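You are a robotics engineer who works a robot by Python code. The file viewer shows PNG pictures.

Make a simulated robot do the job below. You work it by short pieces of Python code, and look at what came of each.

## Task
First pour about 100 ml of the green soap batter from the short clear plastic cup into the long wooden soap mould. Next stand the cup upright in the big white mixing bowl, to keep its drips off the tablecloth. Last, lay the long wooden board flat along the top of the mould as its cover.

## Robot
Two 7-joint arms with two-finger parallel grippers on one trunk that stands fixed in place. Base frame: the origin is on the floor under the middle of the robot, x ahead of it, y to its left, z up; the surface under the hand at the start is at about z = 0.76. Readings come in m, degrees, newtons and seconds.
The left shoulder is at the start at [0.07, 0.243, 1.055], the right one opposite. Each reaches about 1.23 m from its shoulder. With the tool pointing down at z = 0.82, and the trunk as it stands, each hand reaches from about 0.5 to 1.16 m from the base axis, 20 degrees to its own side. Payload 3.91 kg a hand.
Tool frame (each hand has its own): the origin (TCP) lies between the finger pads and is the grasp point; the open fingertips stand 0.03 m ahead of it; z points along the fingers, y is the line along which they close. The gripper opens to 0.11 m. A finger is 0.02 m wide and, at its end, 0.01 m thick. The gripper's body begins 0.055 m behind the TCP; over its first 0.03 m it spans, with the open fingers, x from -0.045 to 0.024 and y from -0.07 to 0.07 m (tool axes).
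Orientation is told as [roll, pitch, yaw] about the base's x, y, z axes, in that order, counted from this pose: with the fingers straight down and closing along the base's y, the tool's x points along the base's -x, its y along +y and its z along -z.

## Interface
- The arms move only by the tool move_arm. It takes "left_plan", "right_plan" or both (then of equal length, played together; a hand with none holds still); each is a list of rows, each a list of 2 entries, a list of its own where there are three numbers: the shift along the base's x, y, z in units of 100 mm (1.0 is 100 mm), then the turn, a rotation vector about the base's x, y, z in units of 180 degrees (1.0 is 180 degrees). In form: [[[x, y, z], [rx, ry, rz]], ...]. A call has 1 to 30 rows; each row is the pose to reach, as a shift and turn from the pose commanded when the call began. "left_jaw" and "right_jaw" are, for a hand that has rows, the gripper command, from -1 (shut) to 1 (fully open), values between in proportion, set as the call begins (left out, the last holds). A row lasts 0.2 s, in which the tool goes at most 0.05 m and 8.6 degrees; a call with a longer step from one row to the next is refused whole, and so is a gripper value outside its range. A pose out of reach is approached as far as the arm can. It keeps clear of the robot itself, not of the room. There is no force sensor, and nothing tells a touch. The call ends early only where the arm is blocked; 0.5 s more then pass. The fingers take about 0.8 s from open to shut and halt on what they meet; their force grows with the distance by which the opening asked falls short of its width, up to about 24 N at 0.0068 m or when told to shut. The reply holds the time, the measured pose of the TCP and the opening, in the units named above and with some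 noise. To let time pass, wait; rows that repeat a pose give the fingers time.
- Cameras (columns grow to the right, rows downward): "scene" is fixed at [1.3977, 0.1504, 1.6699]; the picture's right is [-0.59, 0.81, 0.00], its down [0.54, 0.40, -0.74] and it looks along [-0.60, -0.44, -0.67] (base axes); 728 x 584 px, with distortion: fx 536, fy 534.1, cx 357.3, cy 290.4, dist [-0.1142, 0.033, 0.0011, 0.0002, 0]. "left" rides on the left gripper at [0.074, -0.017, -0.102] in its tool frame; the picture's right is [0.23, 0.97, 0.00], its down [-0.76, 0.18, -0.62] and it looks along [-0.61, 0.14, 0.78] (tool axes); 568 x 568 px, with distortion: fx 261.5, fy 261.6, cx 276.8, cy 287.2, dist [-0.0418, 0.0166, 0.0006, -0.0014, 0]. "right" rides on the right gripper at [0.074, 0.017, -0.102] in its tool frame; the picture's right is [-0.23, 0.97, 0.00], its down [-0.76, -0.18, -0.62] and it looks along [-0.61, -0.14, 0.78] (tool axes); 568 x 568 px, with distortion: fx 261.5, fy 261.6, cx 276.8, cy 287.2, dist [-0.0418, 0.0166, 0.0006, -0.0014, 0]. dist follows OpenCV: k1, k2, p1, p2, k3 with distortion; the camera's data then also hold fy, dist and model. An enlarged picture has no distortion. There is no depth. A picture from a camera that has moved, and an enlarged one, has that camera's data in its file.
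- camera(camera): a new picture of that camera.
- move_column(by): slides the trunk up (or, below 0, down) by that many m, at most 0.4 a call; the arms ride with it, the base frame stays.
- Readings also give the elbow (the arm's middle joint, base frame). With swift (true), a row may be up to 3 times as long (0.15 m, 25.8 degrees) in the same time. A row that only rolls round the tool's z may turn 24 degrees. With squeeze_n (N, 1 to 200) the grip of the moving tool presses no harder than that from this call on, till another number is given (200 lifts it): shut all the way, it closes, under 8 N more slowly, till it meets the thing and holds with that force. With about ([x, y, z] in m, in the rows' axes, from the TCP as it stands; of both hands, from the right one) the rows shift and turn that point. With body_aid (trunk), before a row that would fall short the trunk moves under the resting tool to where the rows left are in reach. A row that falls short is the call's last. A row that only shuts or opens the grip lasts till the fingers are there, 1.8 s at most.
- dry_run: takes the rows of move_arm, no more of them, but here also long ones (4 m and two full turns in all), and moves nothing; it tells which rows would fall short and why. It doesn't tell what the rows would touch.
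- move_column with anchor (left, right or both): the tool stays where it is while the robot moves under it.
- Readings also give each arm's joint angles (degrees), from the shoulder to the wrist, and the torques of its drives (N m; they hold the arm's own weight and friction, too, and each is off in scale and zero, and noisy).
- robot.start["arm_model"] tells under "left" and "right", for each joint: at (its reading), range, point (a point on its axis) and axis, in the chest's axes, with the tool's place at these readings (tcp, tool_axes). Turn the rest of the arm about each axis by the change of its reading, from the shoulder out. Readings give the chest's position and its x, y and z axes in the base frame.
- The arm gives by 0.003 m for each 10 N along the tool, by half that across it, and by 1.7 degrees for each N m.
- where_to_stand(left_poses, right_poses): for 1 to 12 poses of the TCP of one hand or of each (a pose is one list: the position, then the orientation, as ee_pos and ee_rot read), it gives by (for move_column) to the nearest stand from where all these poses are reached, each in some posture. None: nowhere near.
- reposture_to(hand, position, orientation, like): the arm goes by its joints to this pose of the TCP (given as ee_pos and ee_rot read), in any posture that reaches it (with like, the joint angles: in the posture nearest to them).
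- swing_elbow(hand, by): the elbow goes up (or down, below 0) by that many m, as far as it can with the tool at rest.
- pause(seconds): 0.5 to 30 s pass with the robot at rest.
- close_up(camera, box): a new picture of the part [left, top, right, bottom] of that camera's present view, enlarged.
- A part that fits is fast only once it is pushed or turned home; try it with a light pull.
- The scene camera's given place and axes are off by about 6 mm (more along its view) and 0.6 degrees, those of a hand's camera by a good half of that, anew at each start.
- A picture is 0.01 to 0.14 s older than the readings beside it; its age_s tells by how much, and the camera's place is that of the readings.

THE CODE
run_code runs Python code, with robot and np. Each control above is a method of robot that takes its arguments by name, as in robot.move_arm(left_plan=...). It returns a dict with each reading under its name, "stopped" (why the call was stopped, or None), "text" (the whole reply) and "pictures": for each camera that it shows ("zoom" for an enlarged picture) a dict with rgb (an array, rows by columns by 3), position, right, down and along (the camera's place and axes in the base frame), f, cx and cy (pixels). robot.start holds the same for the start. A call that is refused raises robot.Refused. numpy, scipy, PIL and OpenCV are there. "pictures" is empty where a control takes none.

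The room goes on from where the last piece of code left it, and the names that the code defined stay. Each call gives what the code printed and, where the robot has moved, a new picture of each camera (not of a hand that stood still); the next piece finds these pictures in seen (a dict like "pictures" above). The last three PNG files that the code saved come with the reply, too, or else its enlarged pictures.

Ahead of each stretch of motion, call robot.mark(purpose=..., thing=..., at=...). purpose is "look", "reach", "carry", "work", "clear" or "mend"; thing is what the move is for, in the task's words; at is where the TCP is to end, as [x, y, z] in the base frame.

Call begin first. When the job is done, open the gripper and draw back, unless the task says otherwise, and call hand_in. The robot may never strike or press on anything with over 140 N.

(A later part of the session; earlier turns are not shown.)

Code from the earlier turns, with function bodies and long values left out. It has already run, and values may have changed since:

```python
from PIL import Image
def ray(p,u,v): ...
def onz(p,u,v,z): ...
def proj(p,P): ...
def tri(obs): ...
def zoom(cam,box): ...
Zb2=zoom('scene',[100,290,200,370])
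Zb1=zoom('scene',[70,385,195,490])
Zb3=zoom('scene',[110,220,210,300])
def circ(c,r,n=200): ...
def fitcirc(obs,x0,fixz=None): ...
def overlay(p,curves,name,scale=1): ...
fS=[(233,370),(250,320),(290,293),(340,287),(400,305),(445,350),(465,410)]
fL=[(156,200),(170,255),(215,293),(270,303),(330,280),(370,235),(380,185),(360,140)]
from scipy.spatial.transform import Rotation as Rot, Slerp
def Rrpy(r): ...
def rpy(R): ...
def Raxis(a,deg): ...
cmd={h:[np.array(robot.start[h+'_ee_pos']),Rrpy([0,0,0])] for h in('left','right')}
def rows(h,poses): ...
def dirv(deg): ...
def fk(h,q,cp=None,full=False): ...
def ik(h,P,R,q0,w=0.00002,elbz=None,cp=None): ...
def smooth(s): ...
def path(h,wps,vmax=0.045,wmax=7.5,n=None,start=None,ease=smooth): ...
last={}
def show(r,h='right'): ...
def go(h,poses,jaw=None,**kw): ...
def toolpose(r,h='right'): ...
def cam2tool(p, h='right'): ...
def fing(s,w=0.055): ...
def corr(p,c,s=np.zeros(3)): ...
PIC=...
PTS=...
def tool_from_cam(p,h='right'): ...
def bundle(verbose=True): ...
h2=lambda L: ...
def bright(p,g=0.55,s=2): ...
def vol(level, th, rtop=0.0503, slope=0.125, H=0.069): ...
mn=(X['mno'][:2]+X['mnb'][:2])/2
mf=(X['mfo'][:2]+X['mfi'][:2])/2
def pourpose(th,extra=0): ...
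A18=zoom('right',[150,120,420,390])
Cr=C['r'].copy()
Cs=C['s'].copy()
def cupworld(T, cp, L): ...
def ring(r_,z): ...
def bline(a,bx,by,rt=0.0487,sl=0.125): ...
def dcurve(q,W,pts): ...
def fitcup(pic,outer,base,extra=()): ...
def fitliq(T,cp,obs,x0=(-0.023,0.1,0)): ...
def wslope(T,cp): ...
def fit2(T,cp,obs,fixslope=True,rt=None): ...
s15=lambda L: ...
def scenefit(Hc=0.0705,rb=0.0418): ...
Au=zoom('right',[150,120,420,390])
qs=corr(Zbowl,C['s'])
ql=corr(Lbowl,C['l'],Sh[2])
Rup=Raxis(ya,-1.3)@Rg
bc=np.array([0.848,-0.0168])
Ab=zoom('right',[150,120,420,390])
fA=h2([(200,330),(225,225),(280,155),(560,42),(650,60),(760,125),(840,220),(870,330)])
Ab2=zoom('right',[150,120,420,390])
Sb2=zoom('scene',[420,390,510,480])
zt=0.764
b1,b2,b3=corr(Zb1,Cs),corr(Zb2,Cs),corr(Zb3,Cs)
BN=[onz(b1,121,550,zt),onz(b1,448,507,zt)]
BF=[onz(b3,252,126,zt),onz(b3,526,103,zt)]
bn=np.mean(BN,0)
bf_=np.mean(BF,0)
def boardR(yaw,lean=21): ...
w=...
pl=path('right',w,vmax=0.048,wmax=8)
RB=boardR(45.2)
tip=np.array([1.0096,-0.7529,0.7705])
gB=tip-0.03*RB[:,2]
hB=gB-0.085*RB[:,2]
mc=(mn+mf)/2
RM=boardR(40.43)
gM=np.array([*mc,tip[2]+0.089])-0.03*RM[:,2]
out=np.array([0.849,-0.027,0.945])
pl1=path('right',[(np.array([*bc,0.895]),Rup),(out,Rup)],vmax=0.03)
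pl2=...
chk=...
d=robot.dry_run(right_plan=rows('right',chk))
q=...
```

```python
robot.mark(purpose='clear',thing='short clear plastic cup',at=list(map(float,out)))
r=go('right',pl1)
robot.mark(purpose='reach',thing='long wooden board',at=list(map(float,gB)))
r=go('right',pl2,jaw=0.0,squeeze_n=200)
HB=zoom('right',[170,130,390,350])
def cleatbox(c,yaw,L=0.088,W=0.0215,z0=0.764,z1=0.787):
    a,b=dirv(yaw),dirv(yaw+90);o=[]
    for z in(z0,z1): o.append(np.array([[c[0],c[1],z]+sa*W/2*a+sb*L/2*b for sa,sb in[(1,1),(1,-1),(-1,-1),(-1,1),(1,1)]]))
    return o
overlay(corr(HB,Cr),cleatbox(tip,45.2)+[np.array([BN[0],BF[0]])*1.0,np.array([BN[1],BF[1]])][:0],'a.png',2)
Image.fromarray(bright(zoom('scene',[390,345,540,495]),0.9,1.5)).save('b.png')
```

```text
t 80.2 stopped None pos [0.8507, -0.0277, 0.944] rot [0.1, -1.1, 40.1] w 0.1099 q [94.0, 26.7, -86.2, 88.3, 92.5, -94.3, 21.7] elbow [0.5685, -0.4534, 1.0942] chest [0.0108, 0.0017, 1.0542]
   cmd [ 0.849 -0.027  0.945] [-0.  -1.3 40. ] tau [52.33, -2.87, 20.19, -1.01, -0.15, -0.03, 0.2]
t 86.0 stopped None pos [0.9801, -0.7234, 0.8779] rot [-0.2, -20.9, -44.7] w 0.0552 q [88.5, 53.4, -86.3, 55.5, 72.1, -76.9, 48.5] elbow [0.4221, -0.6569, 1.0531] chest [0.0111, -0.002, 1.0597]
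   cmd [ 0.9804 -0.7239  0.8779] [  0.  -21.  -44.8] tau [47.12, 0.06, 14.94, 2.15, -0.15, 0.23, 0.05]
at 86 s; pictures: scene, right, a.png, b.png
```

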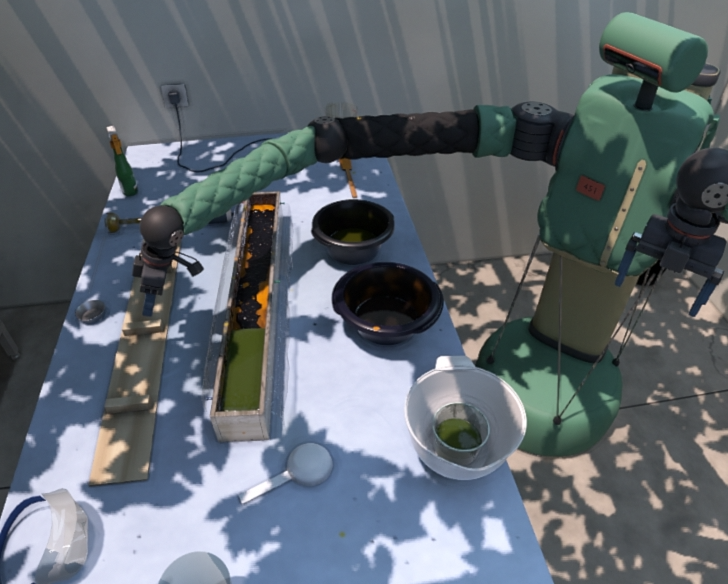

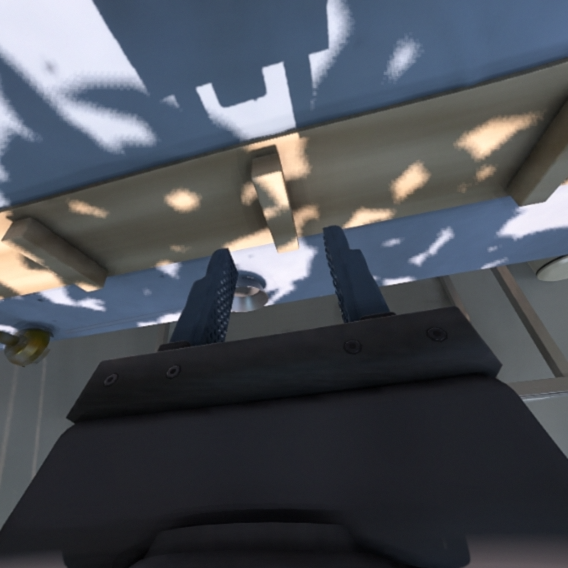

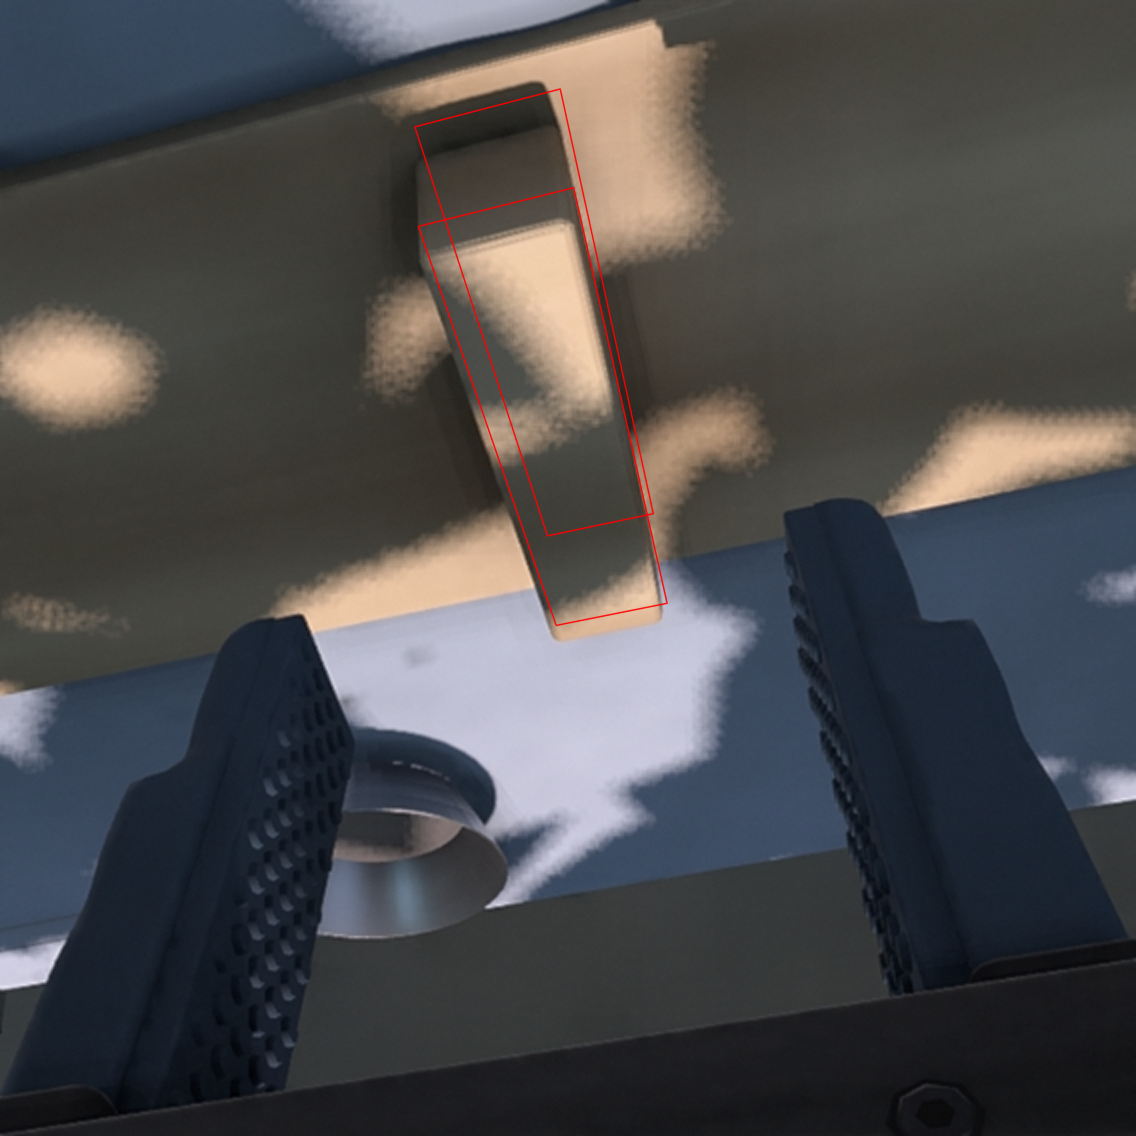

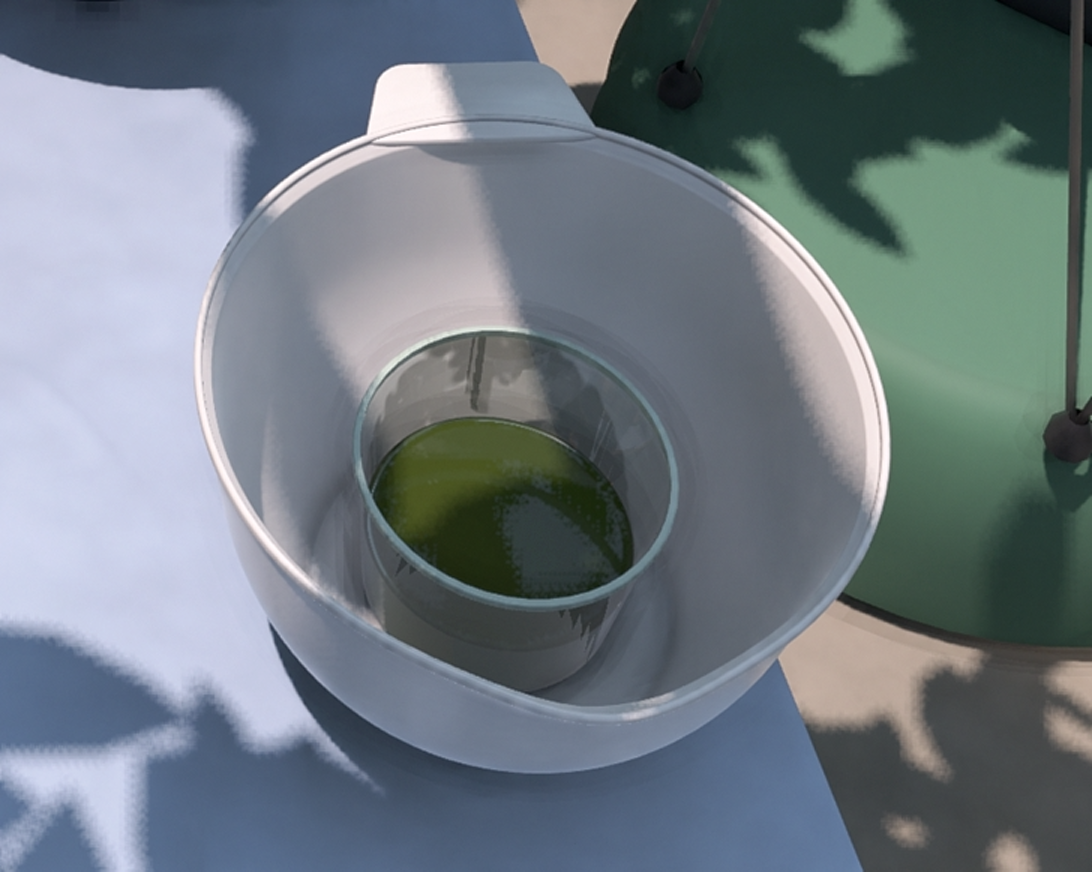

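```python
PIC['Zb2']=(Zb2,'s',None);PIC['HB']=(HB,'r',4);PIC['Au']=(Au,'r',5);PIC['A18']=(A18,'r',6)
PTS['c1']=[('Zb2',449,213),('HB',211,130)];PTS['c2']=[('Zb2',442,258),('HB',287,109.5)];PTS['c3']=[('Zb2',165,288),('HB',331,310)];PTS['c4']=[('Zb2',177,240),('HB',277,321)];PTS['c5']=[('Zb2',460,302),('HB',279,63)]
PTS['mno'].append(('Au',223,440));PTS['mni']=[('Zm1',500,313),('Au',416,408.5),('A18',396,308.5)]
PTS['bp'].append(('A18',156,280));PTS['bni'].append(('A18',86.5,333.5));PTS['od'].append(('A18',254,222.5));PTS['ys'].append(('A18',535,332.5))
C,Sh,F,X,K=bundle()
Cr2,Cs2=C['r'],C['s']
ctop=np.mean([X[k] for k in('c1','c2','c3','c4')],0);print('cleat top',ctop,'base',X['c5'])
HBw=zoom('right',[0,40,568,330]);Image.fromarray(bright(HBw,0.8,2.5)).save('a.png')
```

```text
cost 65.37481192364781 371 max 2.622978336021417
{'s': array([-0.    , -0.001 , -0.0061, -0.0017, -0.0011, -0.0044]), 'r': array([ 0.0005, -0.0011, -0.007 ,  0.0037, -0.0061, -0.0031]), 'l': array([-0.0003,  0.0028, -0.0011,  0.0037, -0.0014, -0.0007])}
[[ 0.0001 -0.0001  0.0001]
 [ 0.0002 -0.0004  0.0004]
 [ 0.0001  0.      0.0001]
 [ 0.0003 -0.0004 -0.0005]
 [-0.0002  0.0004 -0.0003]
 [ 0.0001  0.0003  0.0003]
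 [-0.0006  0.0001 -0.0002]]
[0.0097 0.0556 0.0299]
{'mfi': array([ 0.457 , -0.818 ,  0.8467]), 'mfo': array([ 0.5206, -0.8931,  0.8466]), 'gp': array([ 0.4836, -0.7784,  0.8348]), 'rp': array([ 0.5588, -0.8778,  0.8393]), 'os': array([ 0.6244, -0.8007,  0.8474]), 'bfo': array([ 0.7738, -1.072 ,  0.7628]), 'bfi': array([ 0.6953, -0.9951,  0.7614]), 'sp': array([ 0.4425, -0.7516,  0.7576]), 'ys': array([ 1.1077, -0.0922,  0.758 ]), 'mno': array([ 1.1084, -0.3952,  0.8487]), 'mnb': array([ 1.044 , -0.3206,  0.7591]), 'bp': array([ 1.0809, -0.4357,  0.8412]), 'od': array([ 1.0523, -0.3954,  0.8117]), 'bni': array([ 1.2461, -0.4419,  0.7621]), 'ds': array([ 1.0435, -0.1136,  0.757 ]), 'c1': array([ 0.9725, -0.7319,  0.7891]), 'c2': array([ 0.9873, -0.7163,  0.789 ]), 'c3': array([ 1.0496, -0.7795,  0.7879]), 'c4': array([ 1.0343, -0.794 ,  0.7887]), 'c5': array([ 0.9869, -0.7166,  0.7675]), 'mni': array([ 1.0446, -0.3203,  0.8491])}
{'rim': array([ 0.9562, -0.2038,  0.8304,  0.0529]), 'bot': array([ 0.956 , -0.2039,  0.7624,  0.0434]), 'bw': array([ 0.8508, -0.0147,  0.8897,  0.1073]), 'bf': array([ 0.8472, -0.0159,  0.7668,  0.0621]), 'rimliq': array([ 0.9554, -0.2033,  0.8075,  0.0462]), 'rimin': array([ 0.9573, -0.2031,  0.8294,  0.0506])}
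cleat top [ 1.0109 -0.7554  0.7887] base [ 0.9869 -0.7166  0.7675]
at 86 s; pictures: a.png
```

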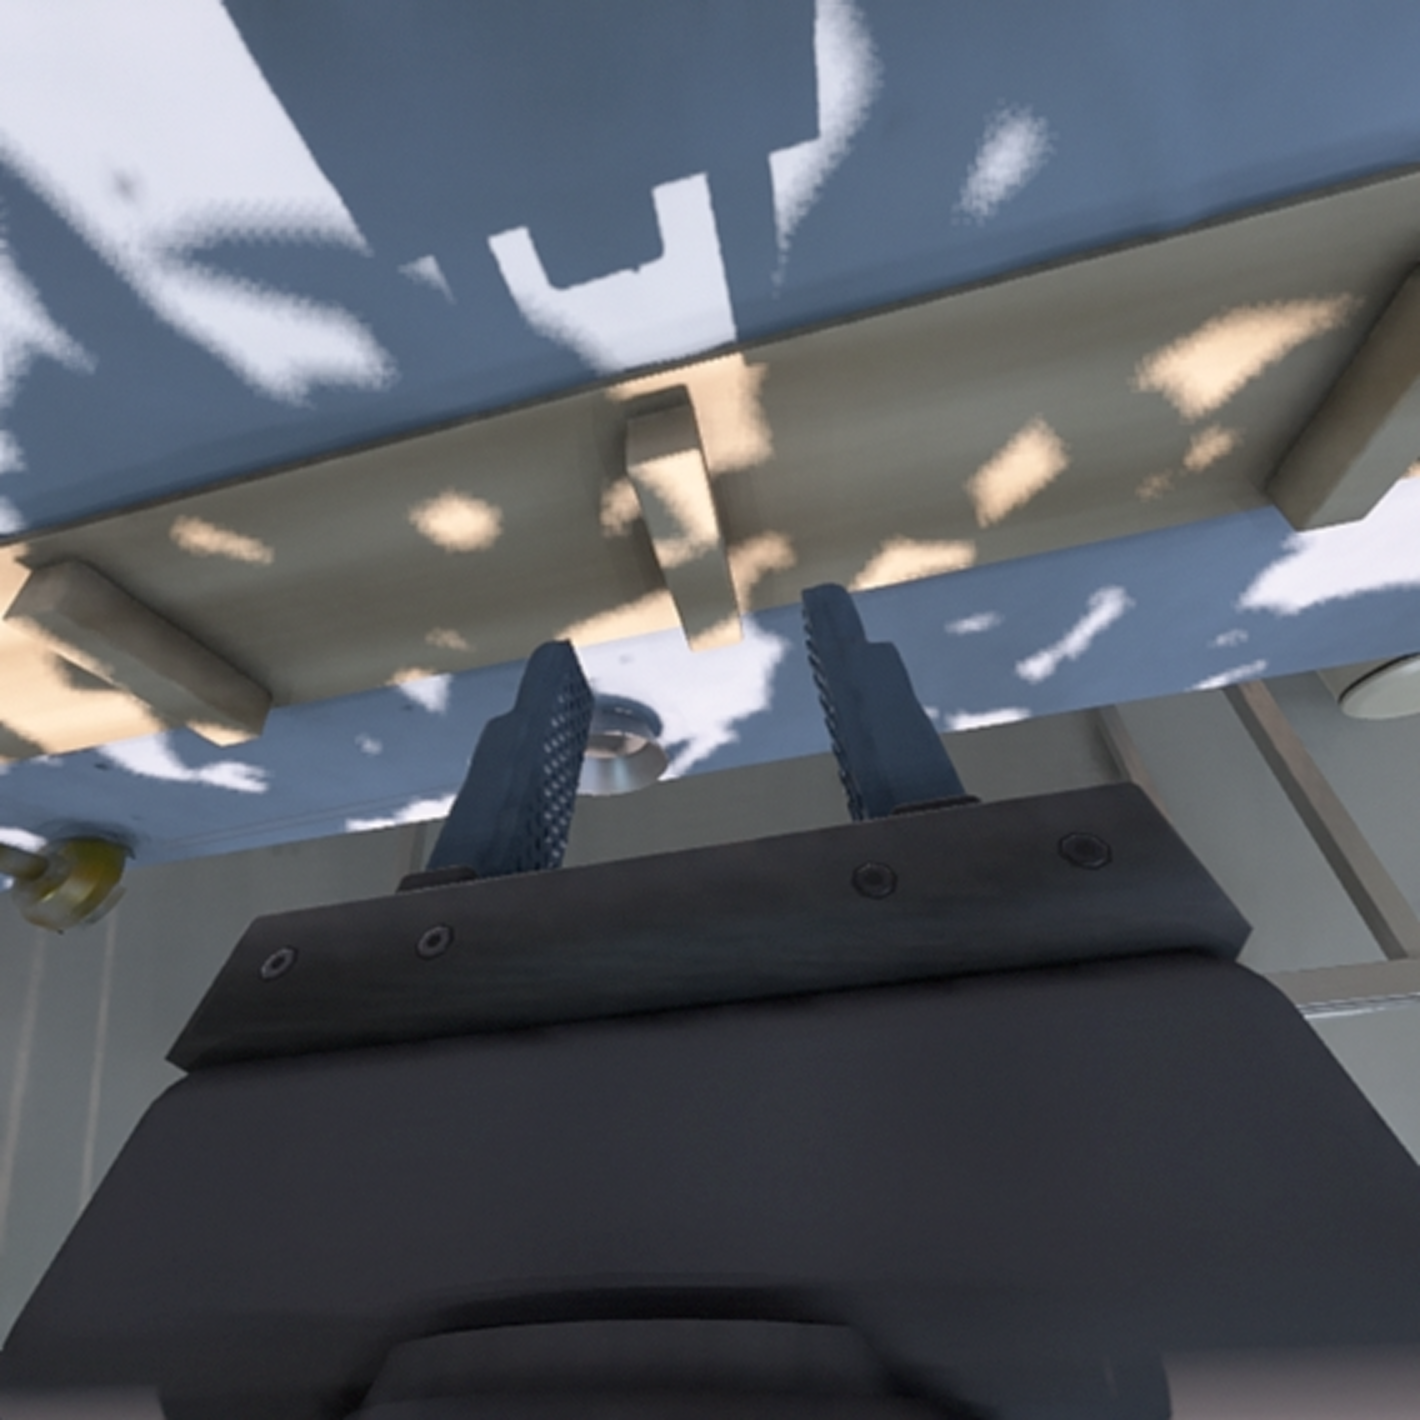

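```python
Cr,Cs=Cr2,Cs2
zt=0.765
b1,b3=corr(Zb1,Cs),corr(Zb3,Cs)
BN=[onz(b1,121,550,zt),onz(b1,448,507,zt)];BF=[onz(b3,252,126,zt),onz(b3,526,103,zt)]
bn=np.mean(BN,0);bf_=np.mean(BF,0);byaw=np.degrees(np.arctan2(*(bn-bf_)[[1,0]]));print('centre',(bn+bf_)/2,'len',np.linalg.norm(bn-bf_),'yaw',byaw)
mn=(X['mno'][:2]+X['mni'][:2])/2;mf=(X['mfo'][:2]+X['mfi'][:2])/2;mc=(mn+mf)/2;myaw=np.degrees(np.arctan2(*(mn-mf)[[1,0]]));print('mould',mc,myaw,np.linalg.norm(mn-mf))
RB=boardR(byaw);tip=np.array([ctop[0],ctop[1],0.7735])+0.002*dirv(byaw-90);gB=tip-0.03*RB[:,2]
pl=path('right',[(gB,RB)],vmax=0.022);print(len(pl))
robot.mark(purpose='reach',thing='long wooden board',at=list(map(float,gB)))
r=go('right',pl)
r=go('right',[(gB,RB)],jaw=-1)
GB=zoom('right',[170,170,390,390]);Image.fromarray(bright(GB,0.7)).save('a.png')
Image.fromarray(bright(zoom('scene',[105,275,195,355]),0.7,1.5)).save('b.png')
```

```text
centre [ 1.011  -0.7552  0.765 ] len 0.7777232204666336 yaw 45.11554833829778
mould [ 0.7826 -0.6066] 40.2639424798314 0.77014074198563
6
t 87.7 stopped None pos [1.0045, -0.7485, 0.8019] rot [-0.2, -20.9, -44.6] w 0.0552 q [83.2, 48.6, -84.6, 44.3, 72.3, -70.8, 43.2] elbow [0.4538, -0.6231, 1.0174] chest [0.0114, -0.0019, 1.0597]
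   cmd [ 1.0047 -0.7492  0.8015] [  0.     -21.     -44.8845] tau [46.98, 2.52, 14.82, 0.98, -0.39, 0.37, 0.05]
t 88.5 stopped None pos [1.0047, -0.7486, 0.8022] rot [-0.2, -20.9, -44.6] w 0.0217 q [83.2, 48.5, -84.5, 44.1, 72.3, -70.9, 43.1] elbow [0.4585, -0.623, 1.0166] chest [0.0114, -0.0018, 1.0598]
   cmd [ 1.0047 -0.7492  0.8015] [  0.     -21.     -44.8845] tau [46.47, 3.95, 13.06, 2.84, 0.04, 0.04, 0.17]
at 89 s; pictures: scene, right, a.png, b.png
```

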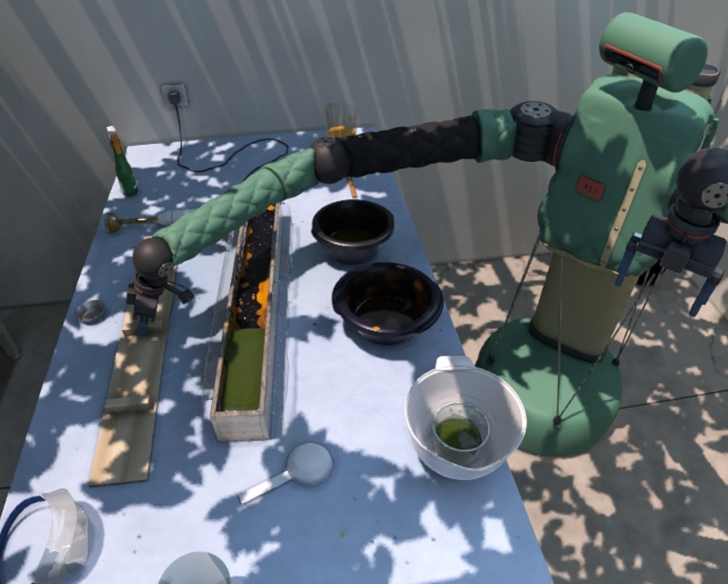

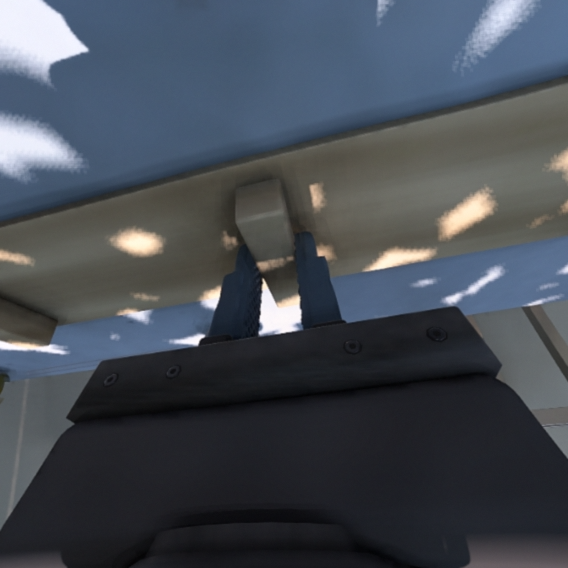

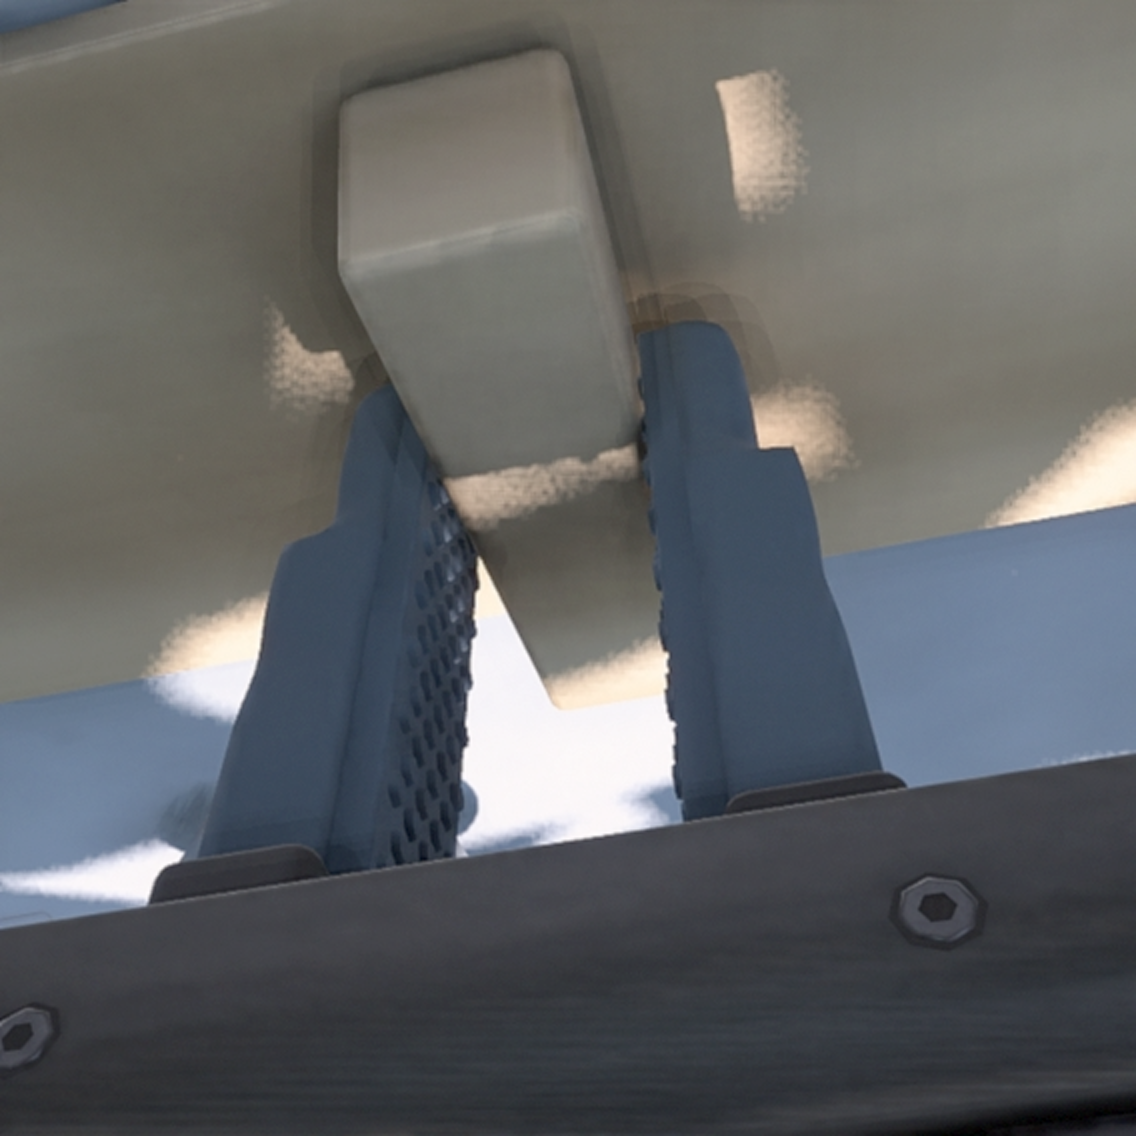

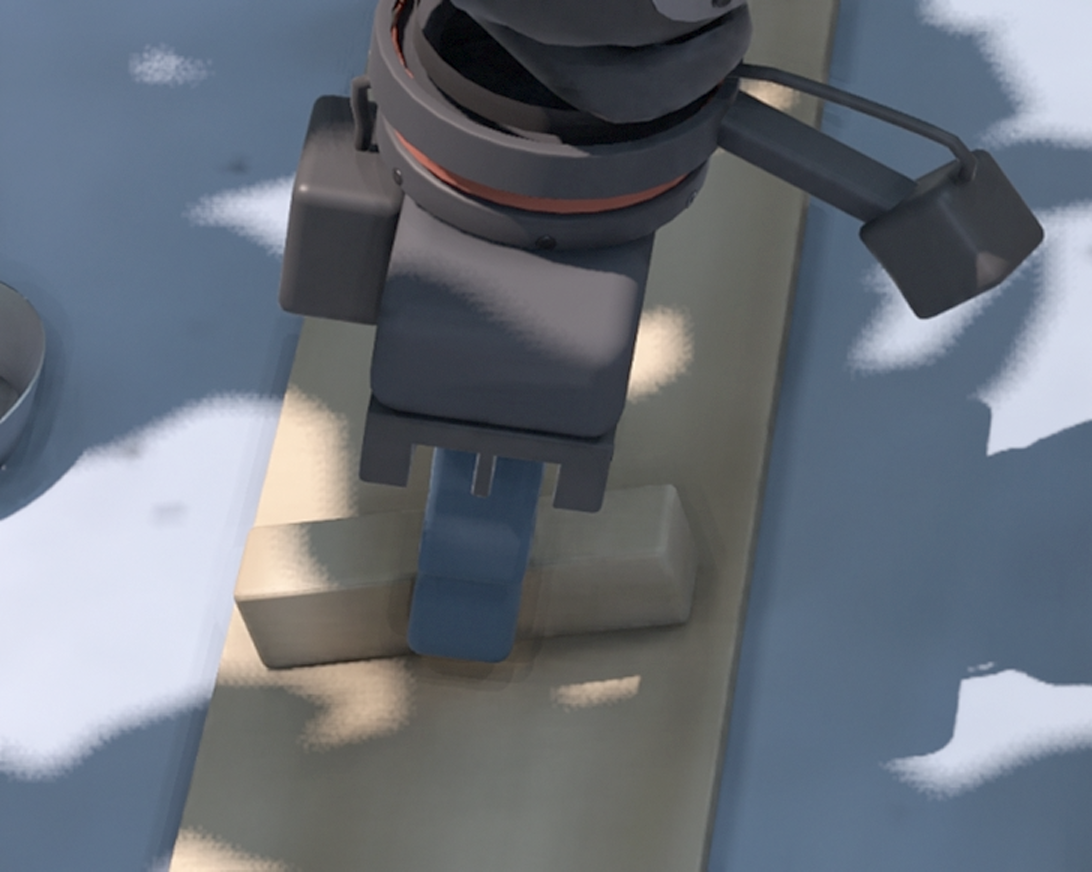

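```python
RM=boardR(myaw)
Rz=Raxis([0,0,1],myaw-byaw)
gM=np.array([*mc,0])+Rz@(gB-[ctop[0],ctop[1],0])+[0,0,0.089]
print(gM)
robot.mark(purpose='carry',thing='long wooden board',at=list(map(float,gM)))
pl=path('right',[(gB+[0,0,0.03],RB)],vmax=0.012)
r=go('right',pl)
GB2=zoom('right',[170,170,390,390]);Image.fromarray(bright(GB2,0.7)).save('a.png')
SB2=zoom('scene',[50,200,330,500])
overlay(corr(SB2,Cs),[np.array([BN[0],BN[1],BF[1],BF[0],BN[0]])+[0,0,0.03]],'b.png',2)
```

```text
[ 0.777  -0.6     0.8905]
t 89.9 stopped None pos [1.0062, -0.7482, 0.8311] rot [-0.2, -20.7, -44.7] w 0.0217 q [86.6, 48.9, -87.1, 44.7, 74.0, -72.6, 42.9] elbow [0.4547, -0.6245, 1.0334] chest [0.0122, -0.0033, 1.0549]
   cmd [ 1.0047 -0.7492  0.8315] [  0.     -21.     -44.8845] tau [53.31, 1.35, 14.6, 1.64, -0.59, 0.42, -0.04]
at 90 s; pictures: scene, right, a.png, b.png
```

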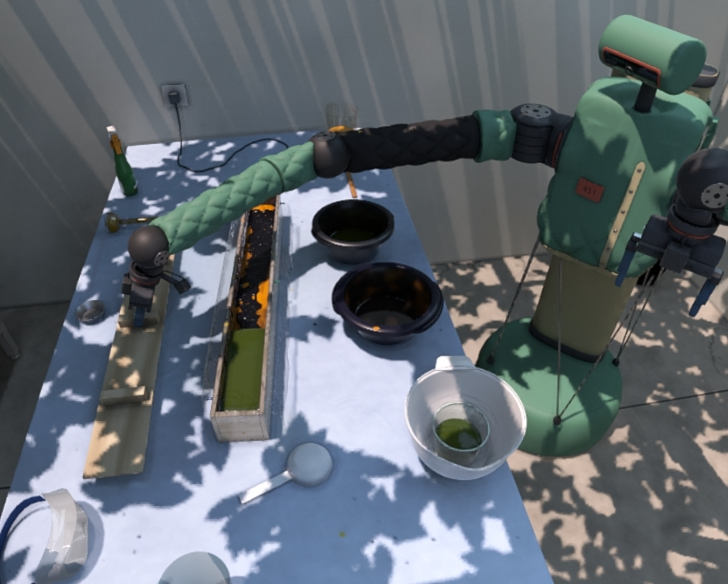

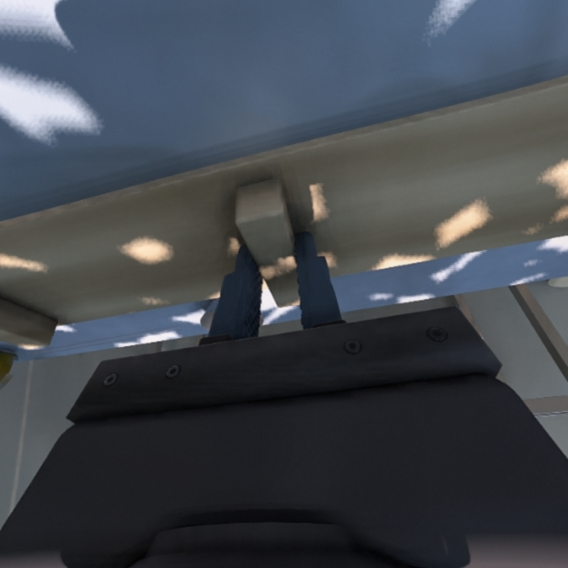

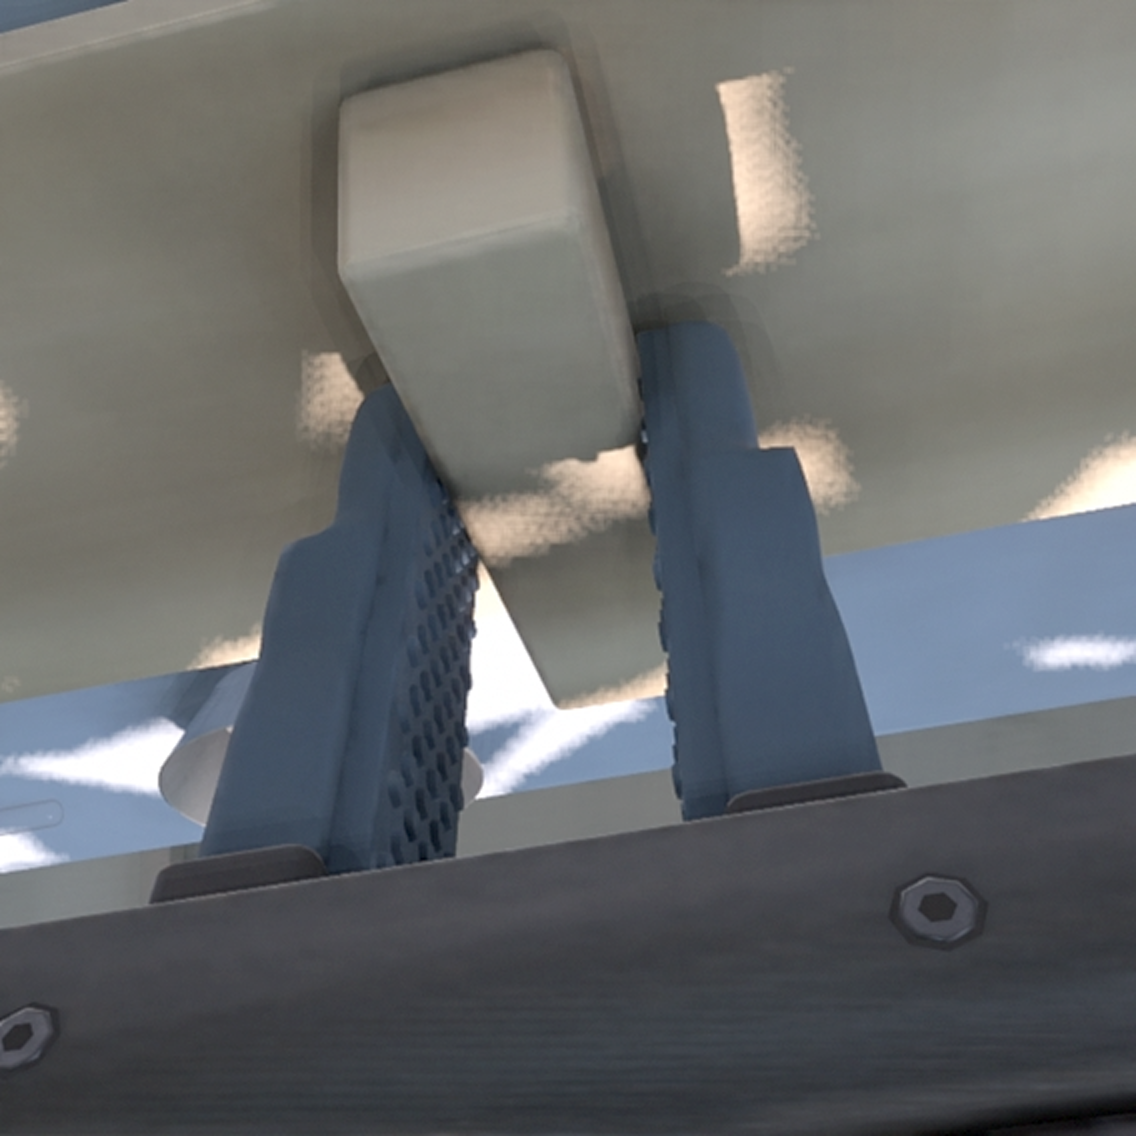

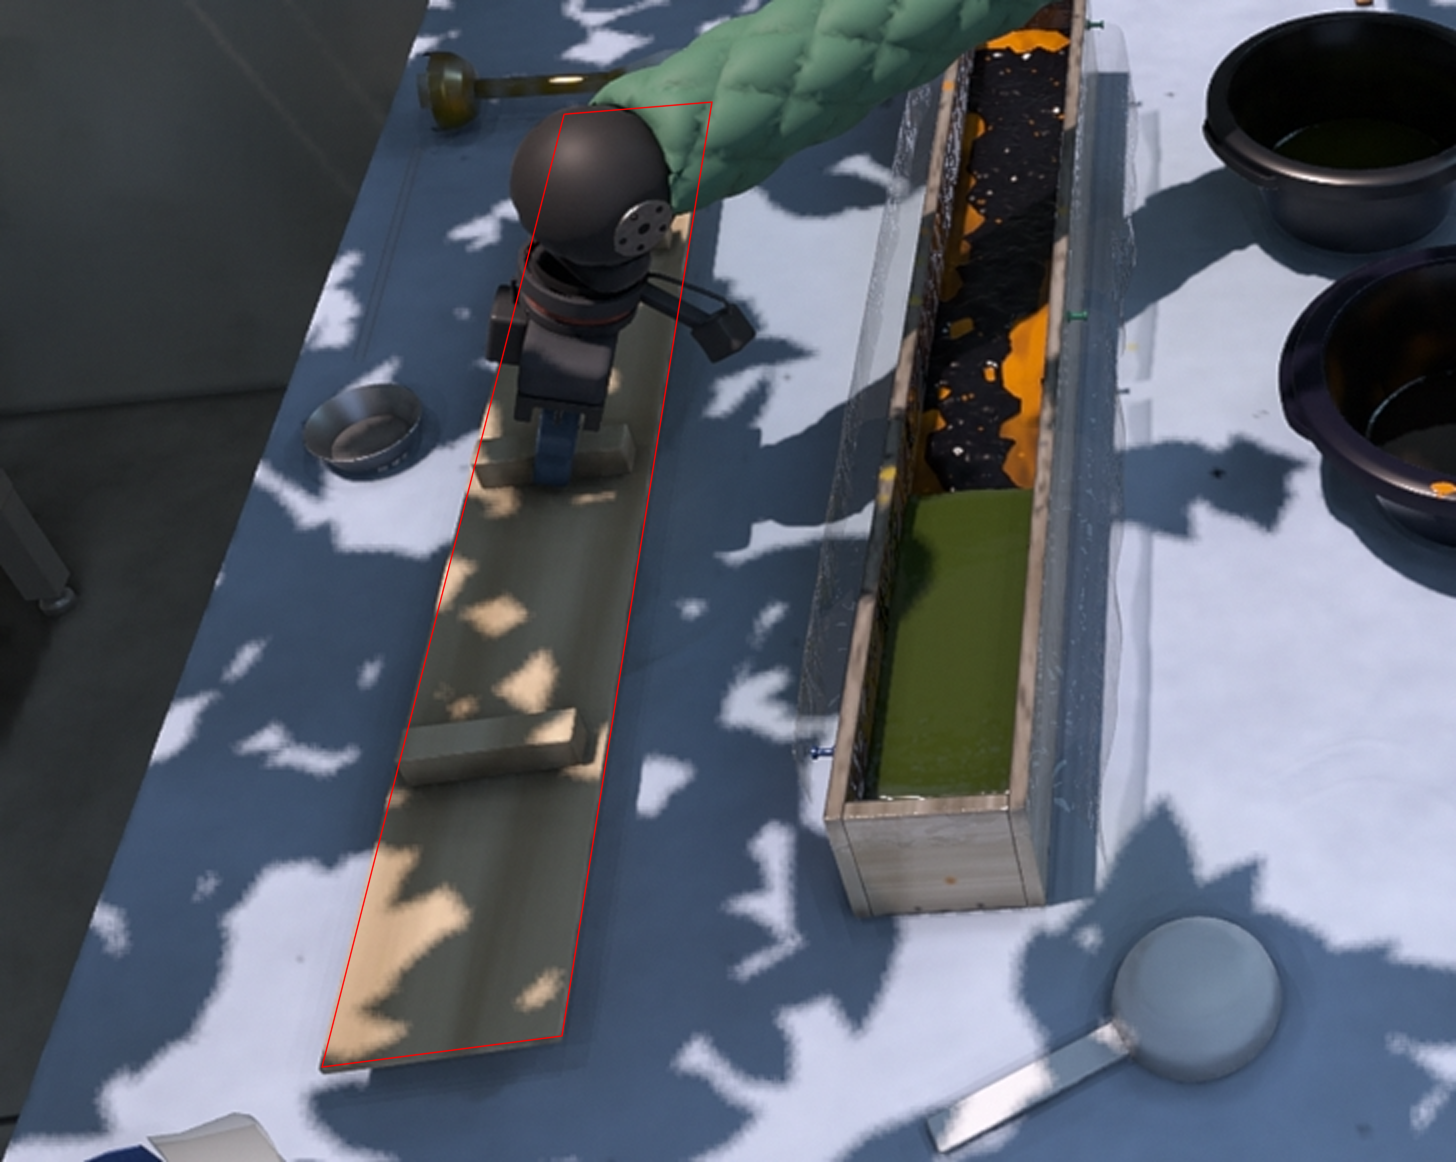

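```python
c0=cmd['right'][0];SL=Slerp([0,1],Rot.from_matrix([RB,RM]))
def wp(s,z): return (np.array([*(c0[:2]+s*(gM[:2]-c0[:2])),z]),SL(s).as_matrix())
pl=path('right',[wp(0.08,0.885),wp(0.3,0.918),wp(0.75,0.922),wp(1.0,gM[2]+0.012)],vmax=0.026,wmax=2)
print(len(pl))
r=go('right',pl)
def boardcorners(dz): 
    B=np.array([BN[0],BN[1],BF[1],BF[0],BN[0]]);return (B-[ctop[0],ctop[1],0])@Rz.T+[*mc,dz]
MC=np.array([X[k] for k in('mno','mni','mfi','mfo','mno')])
E1=zoom('scene',[195,370,295,450]);E2=zoom('scene',[220,170,320,250])
overlay(corr(E1,Cs),[boardcorners(0.101)],'a.png',1.5);overlay(corr(E2,Cs),[boardcorners(0.101)],'b.png',1.5)
```

```text
19
t 94.1 stopped None pos [0.7785, -0.5983, 0.9014] rot [0.1, -21.1, -49.7] w 0.0217 q [88.7, 72.6, -85.3, 100.7, 69.4, -88.4, 77.5] elbow [0.2692, -0.7467, 1.0592] chest [0.0087, -0.0024, 1.0585]
   cmd [ 0.777  -0.6     0.9025] [ -0.     -21.     -49.7361] tau [34.31, -0.39, 22.99, 1.45, -0.45, 0.14, -0.01]
at 94 s; pictures: scene, right, a.png, b.png
```

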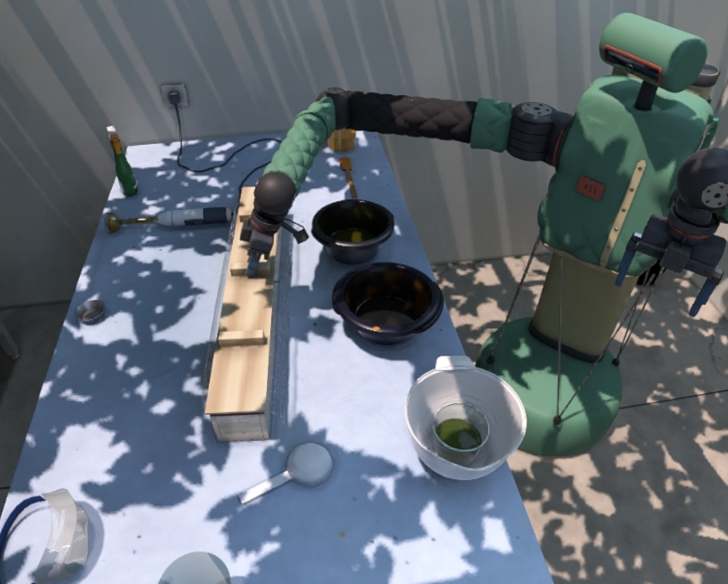

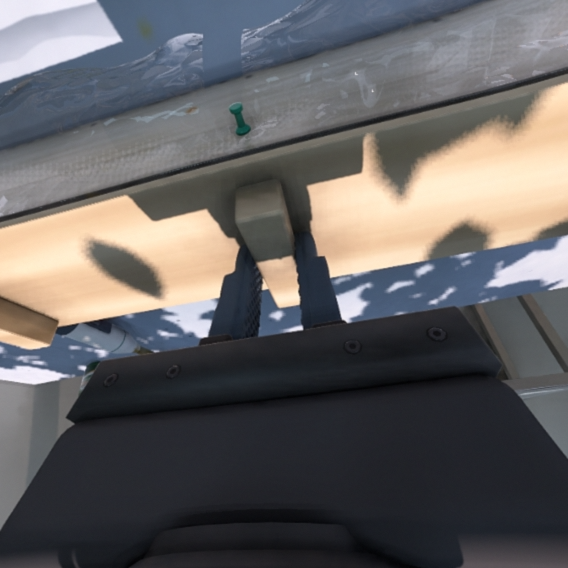

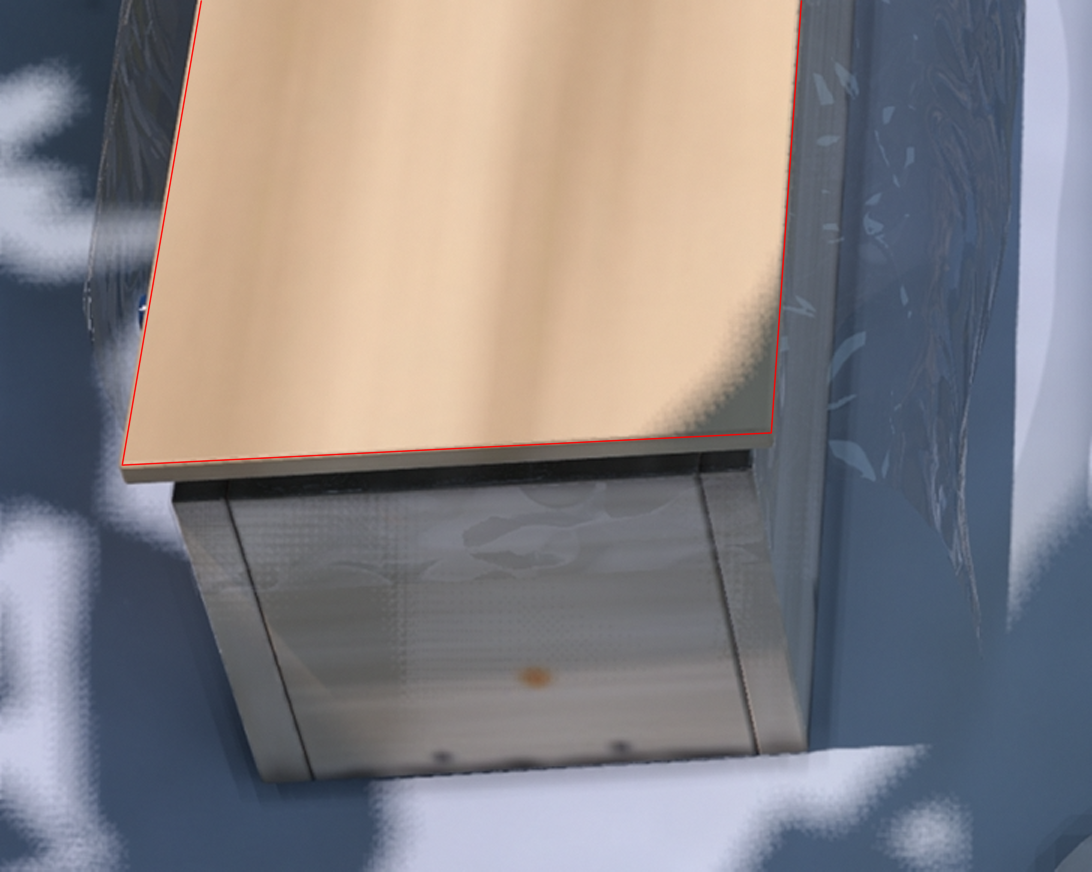

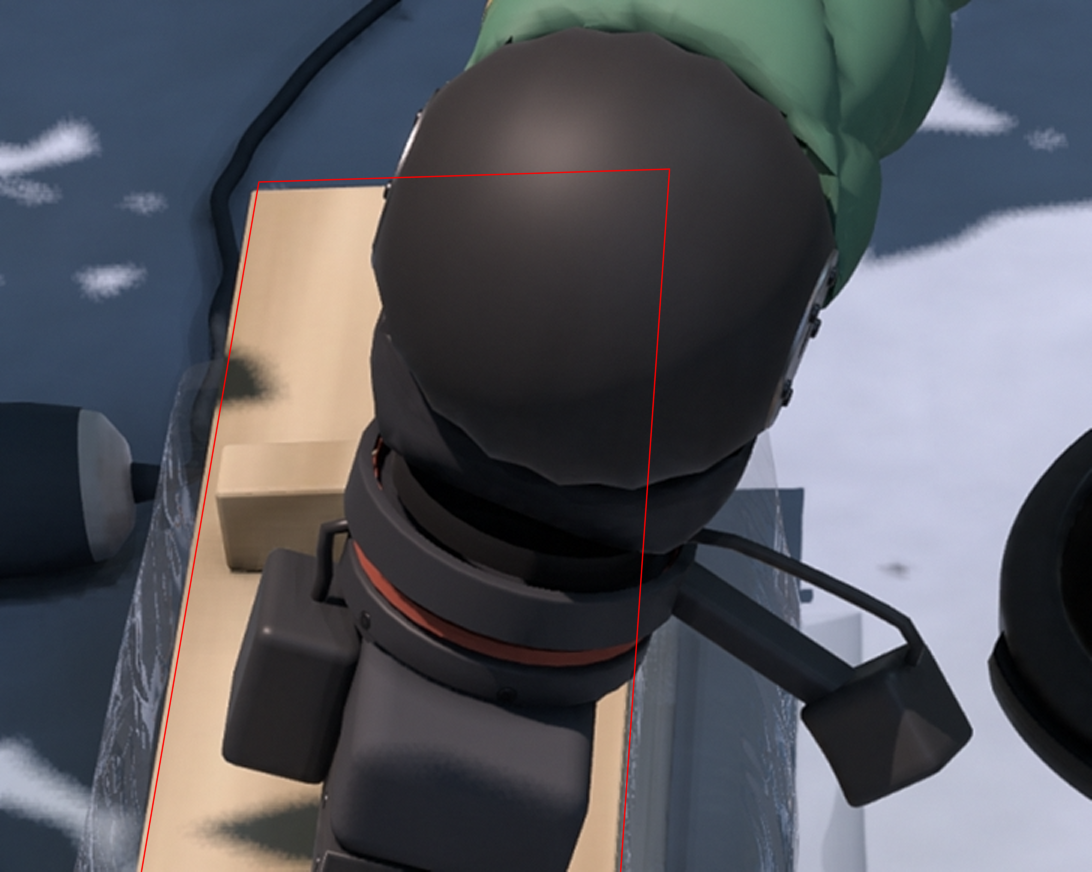

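```python
fin=gM-0.0008*dirv(myaw)+[0,0,-0.002]
pl=path('right',[(fin,RM)],vmax=0.0045)
r=go('right',pl)
E1=zoom('scene',[195,370,295,450]);Image.fromarray(bright(E1,0.8,1.5)).save('a.png')
GB3=zoom('right',[170,80,390,300]);Image.fromarray(bright(GB3,0.7,1.5)).save('b.png')
```

```text
t 95.2 stopped None pos [0.7759, -0.6001, 0.8921] rot [-0.1, -21.0, -49.5] w 0.0218 q [87.8, 72.8, -85.5, 100.9, 69.0, -87.6, 77.7] elbow [0.2663, -0.7503, 1.0532] chest [0.0085, -0.0022, 1.0587]
   cmd [ 0.7764 -0.6005  0.8885] [  0.     -21.     -49.7361] tau [30.09, -0.79, 19.72, 2.82, 0.08, 0.18, 0.0]
at 95 s; pictures: scene, right, a.png, b.png
```

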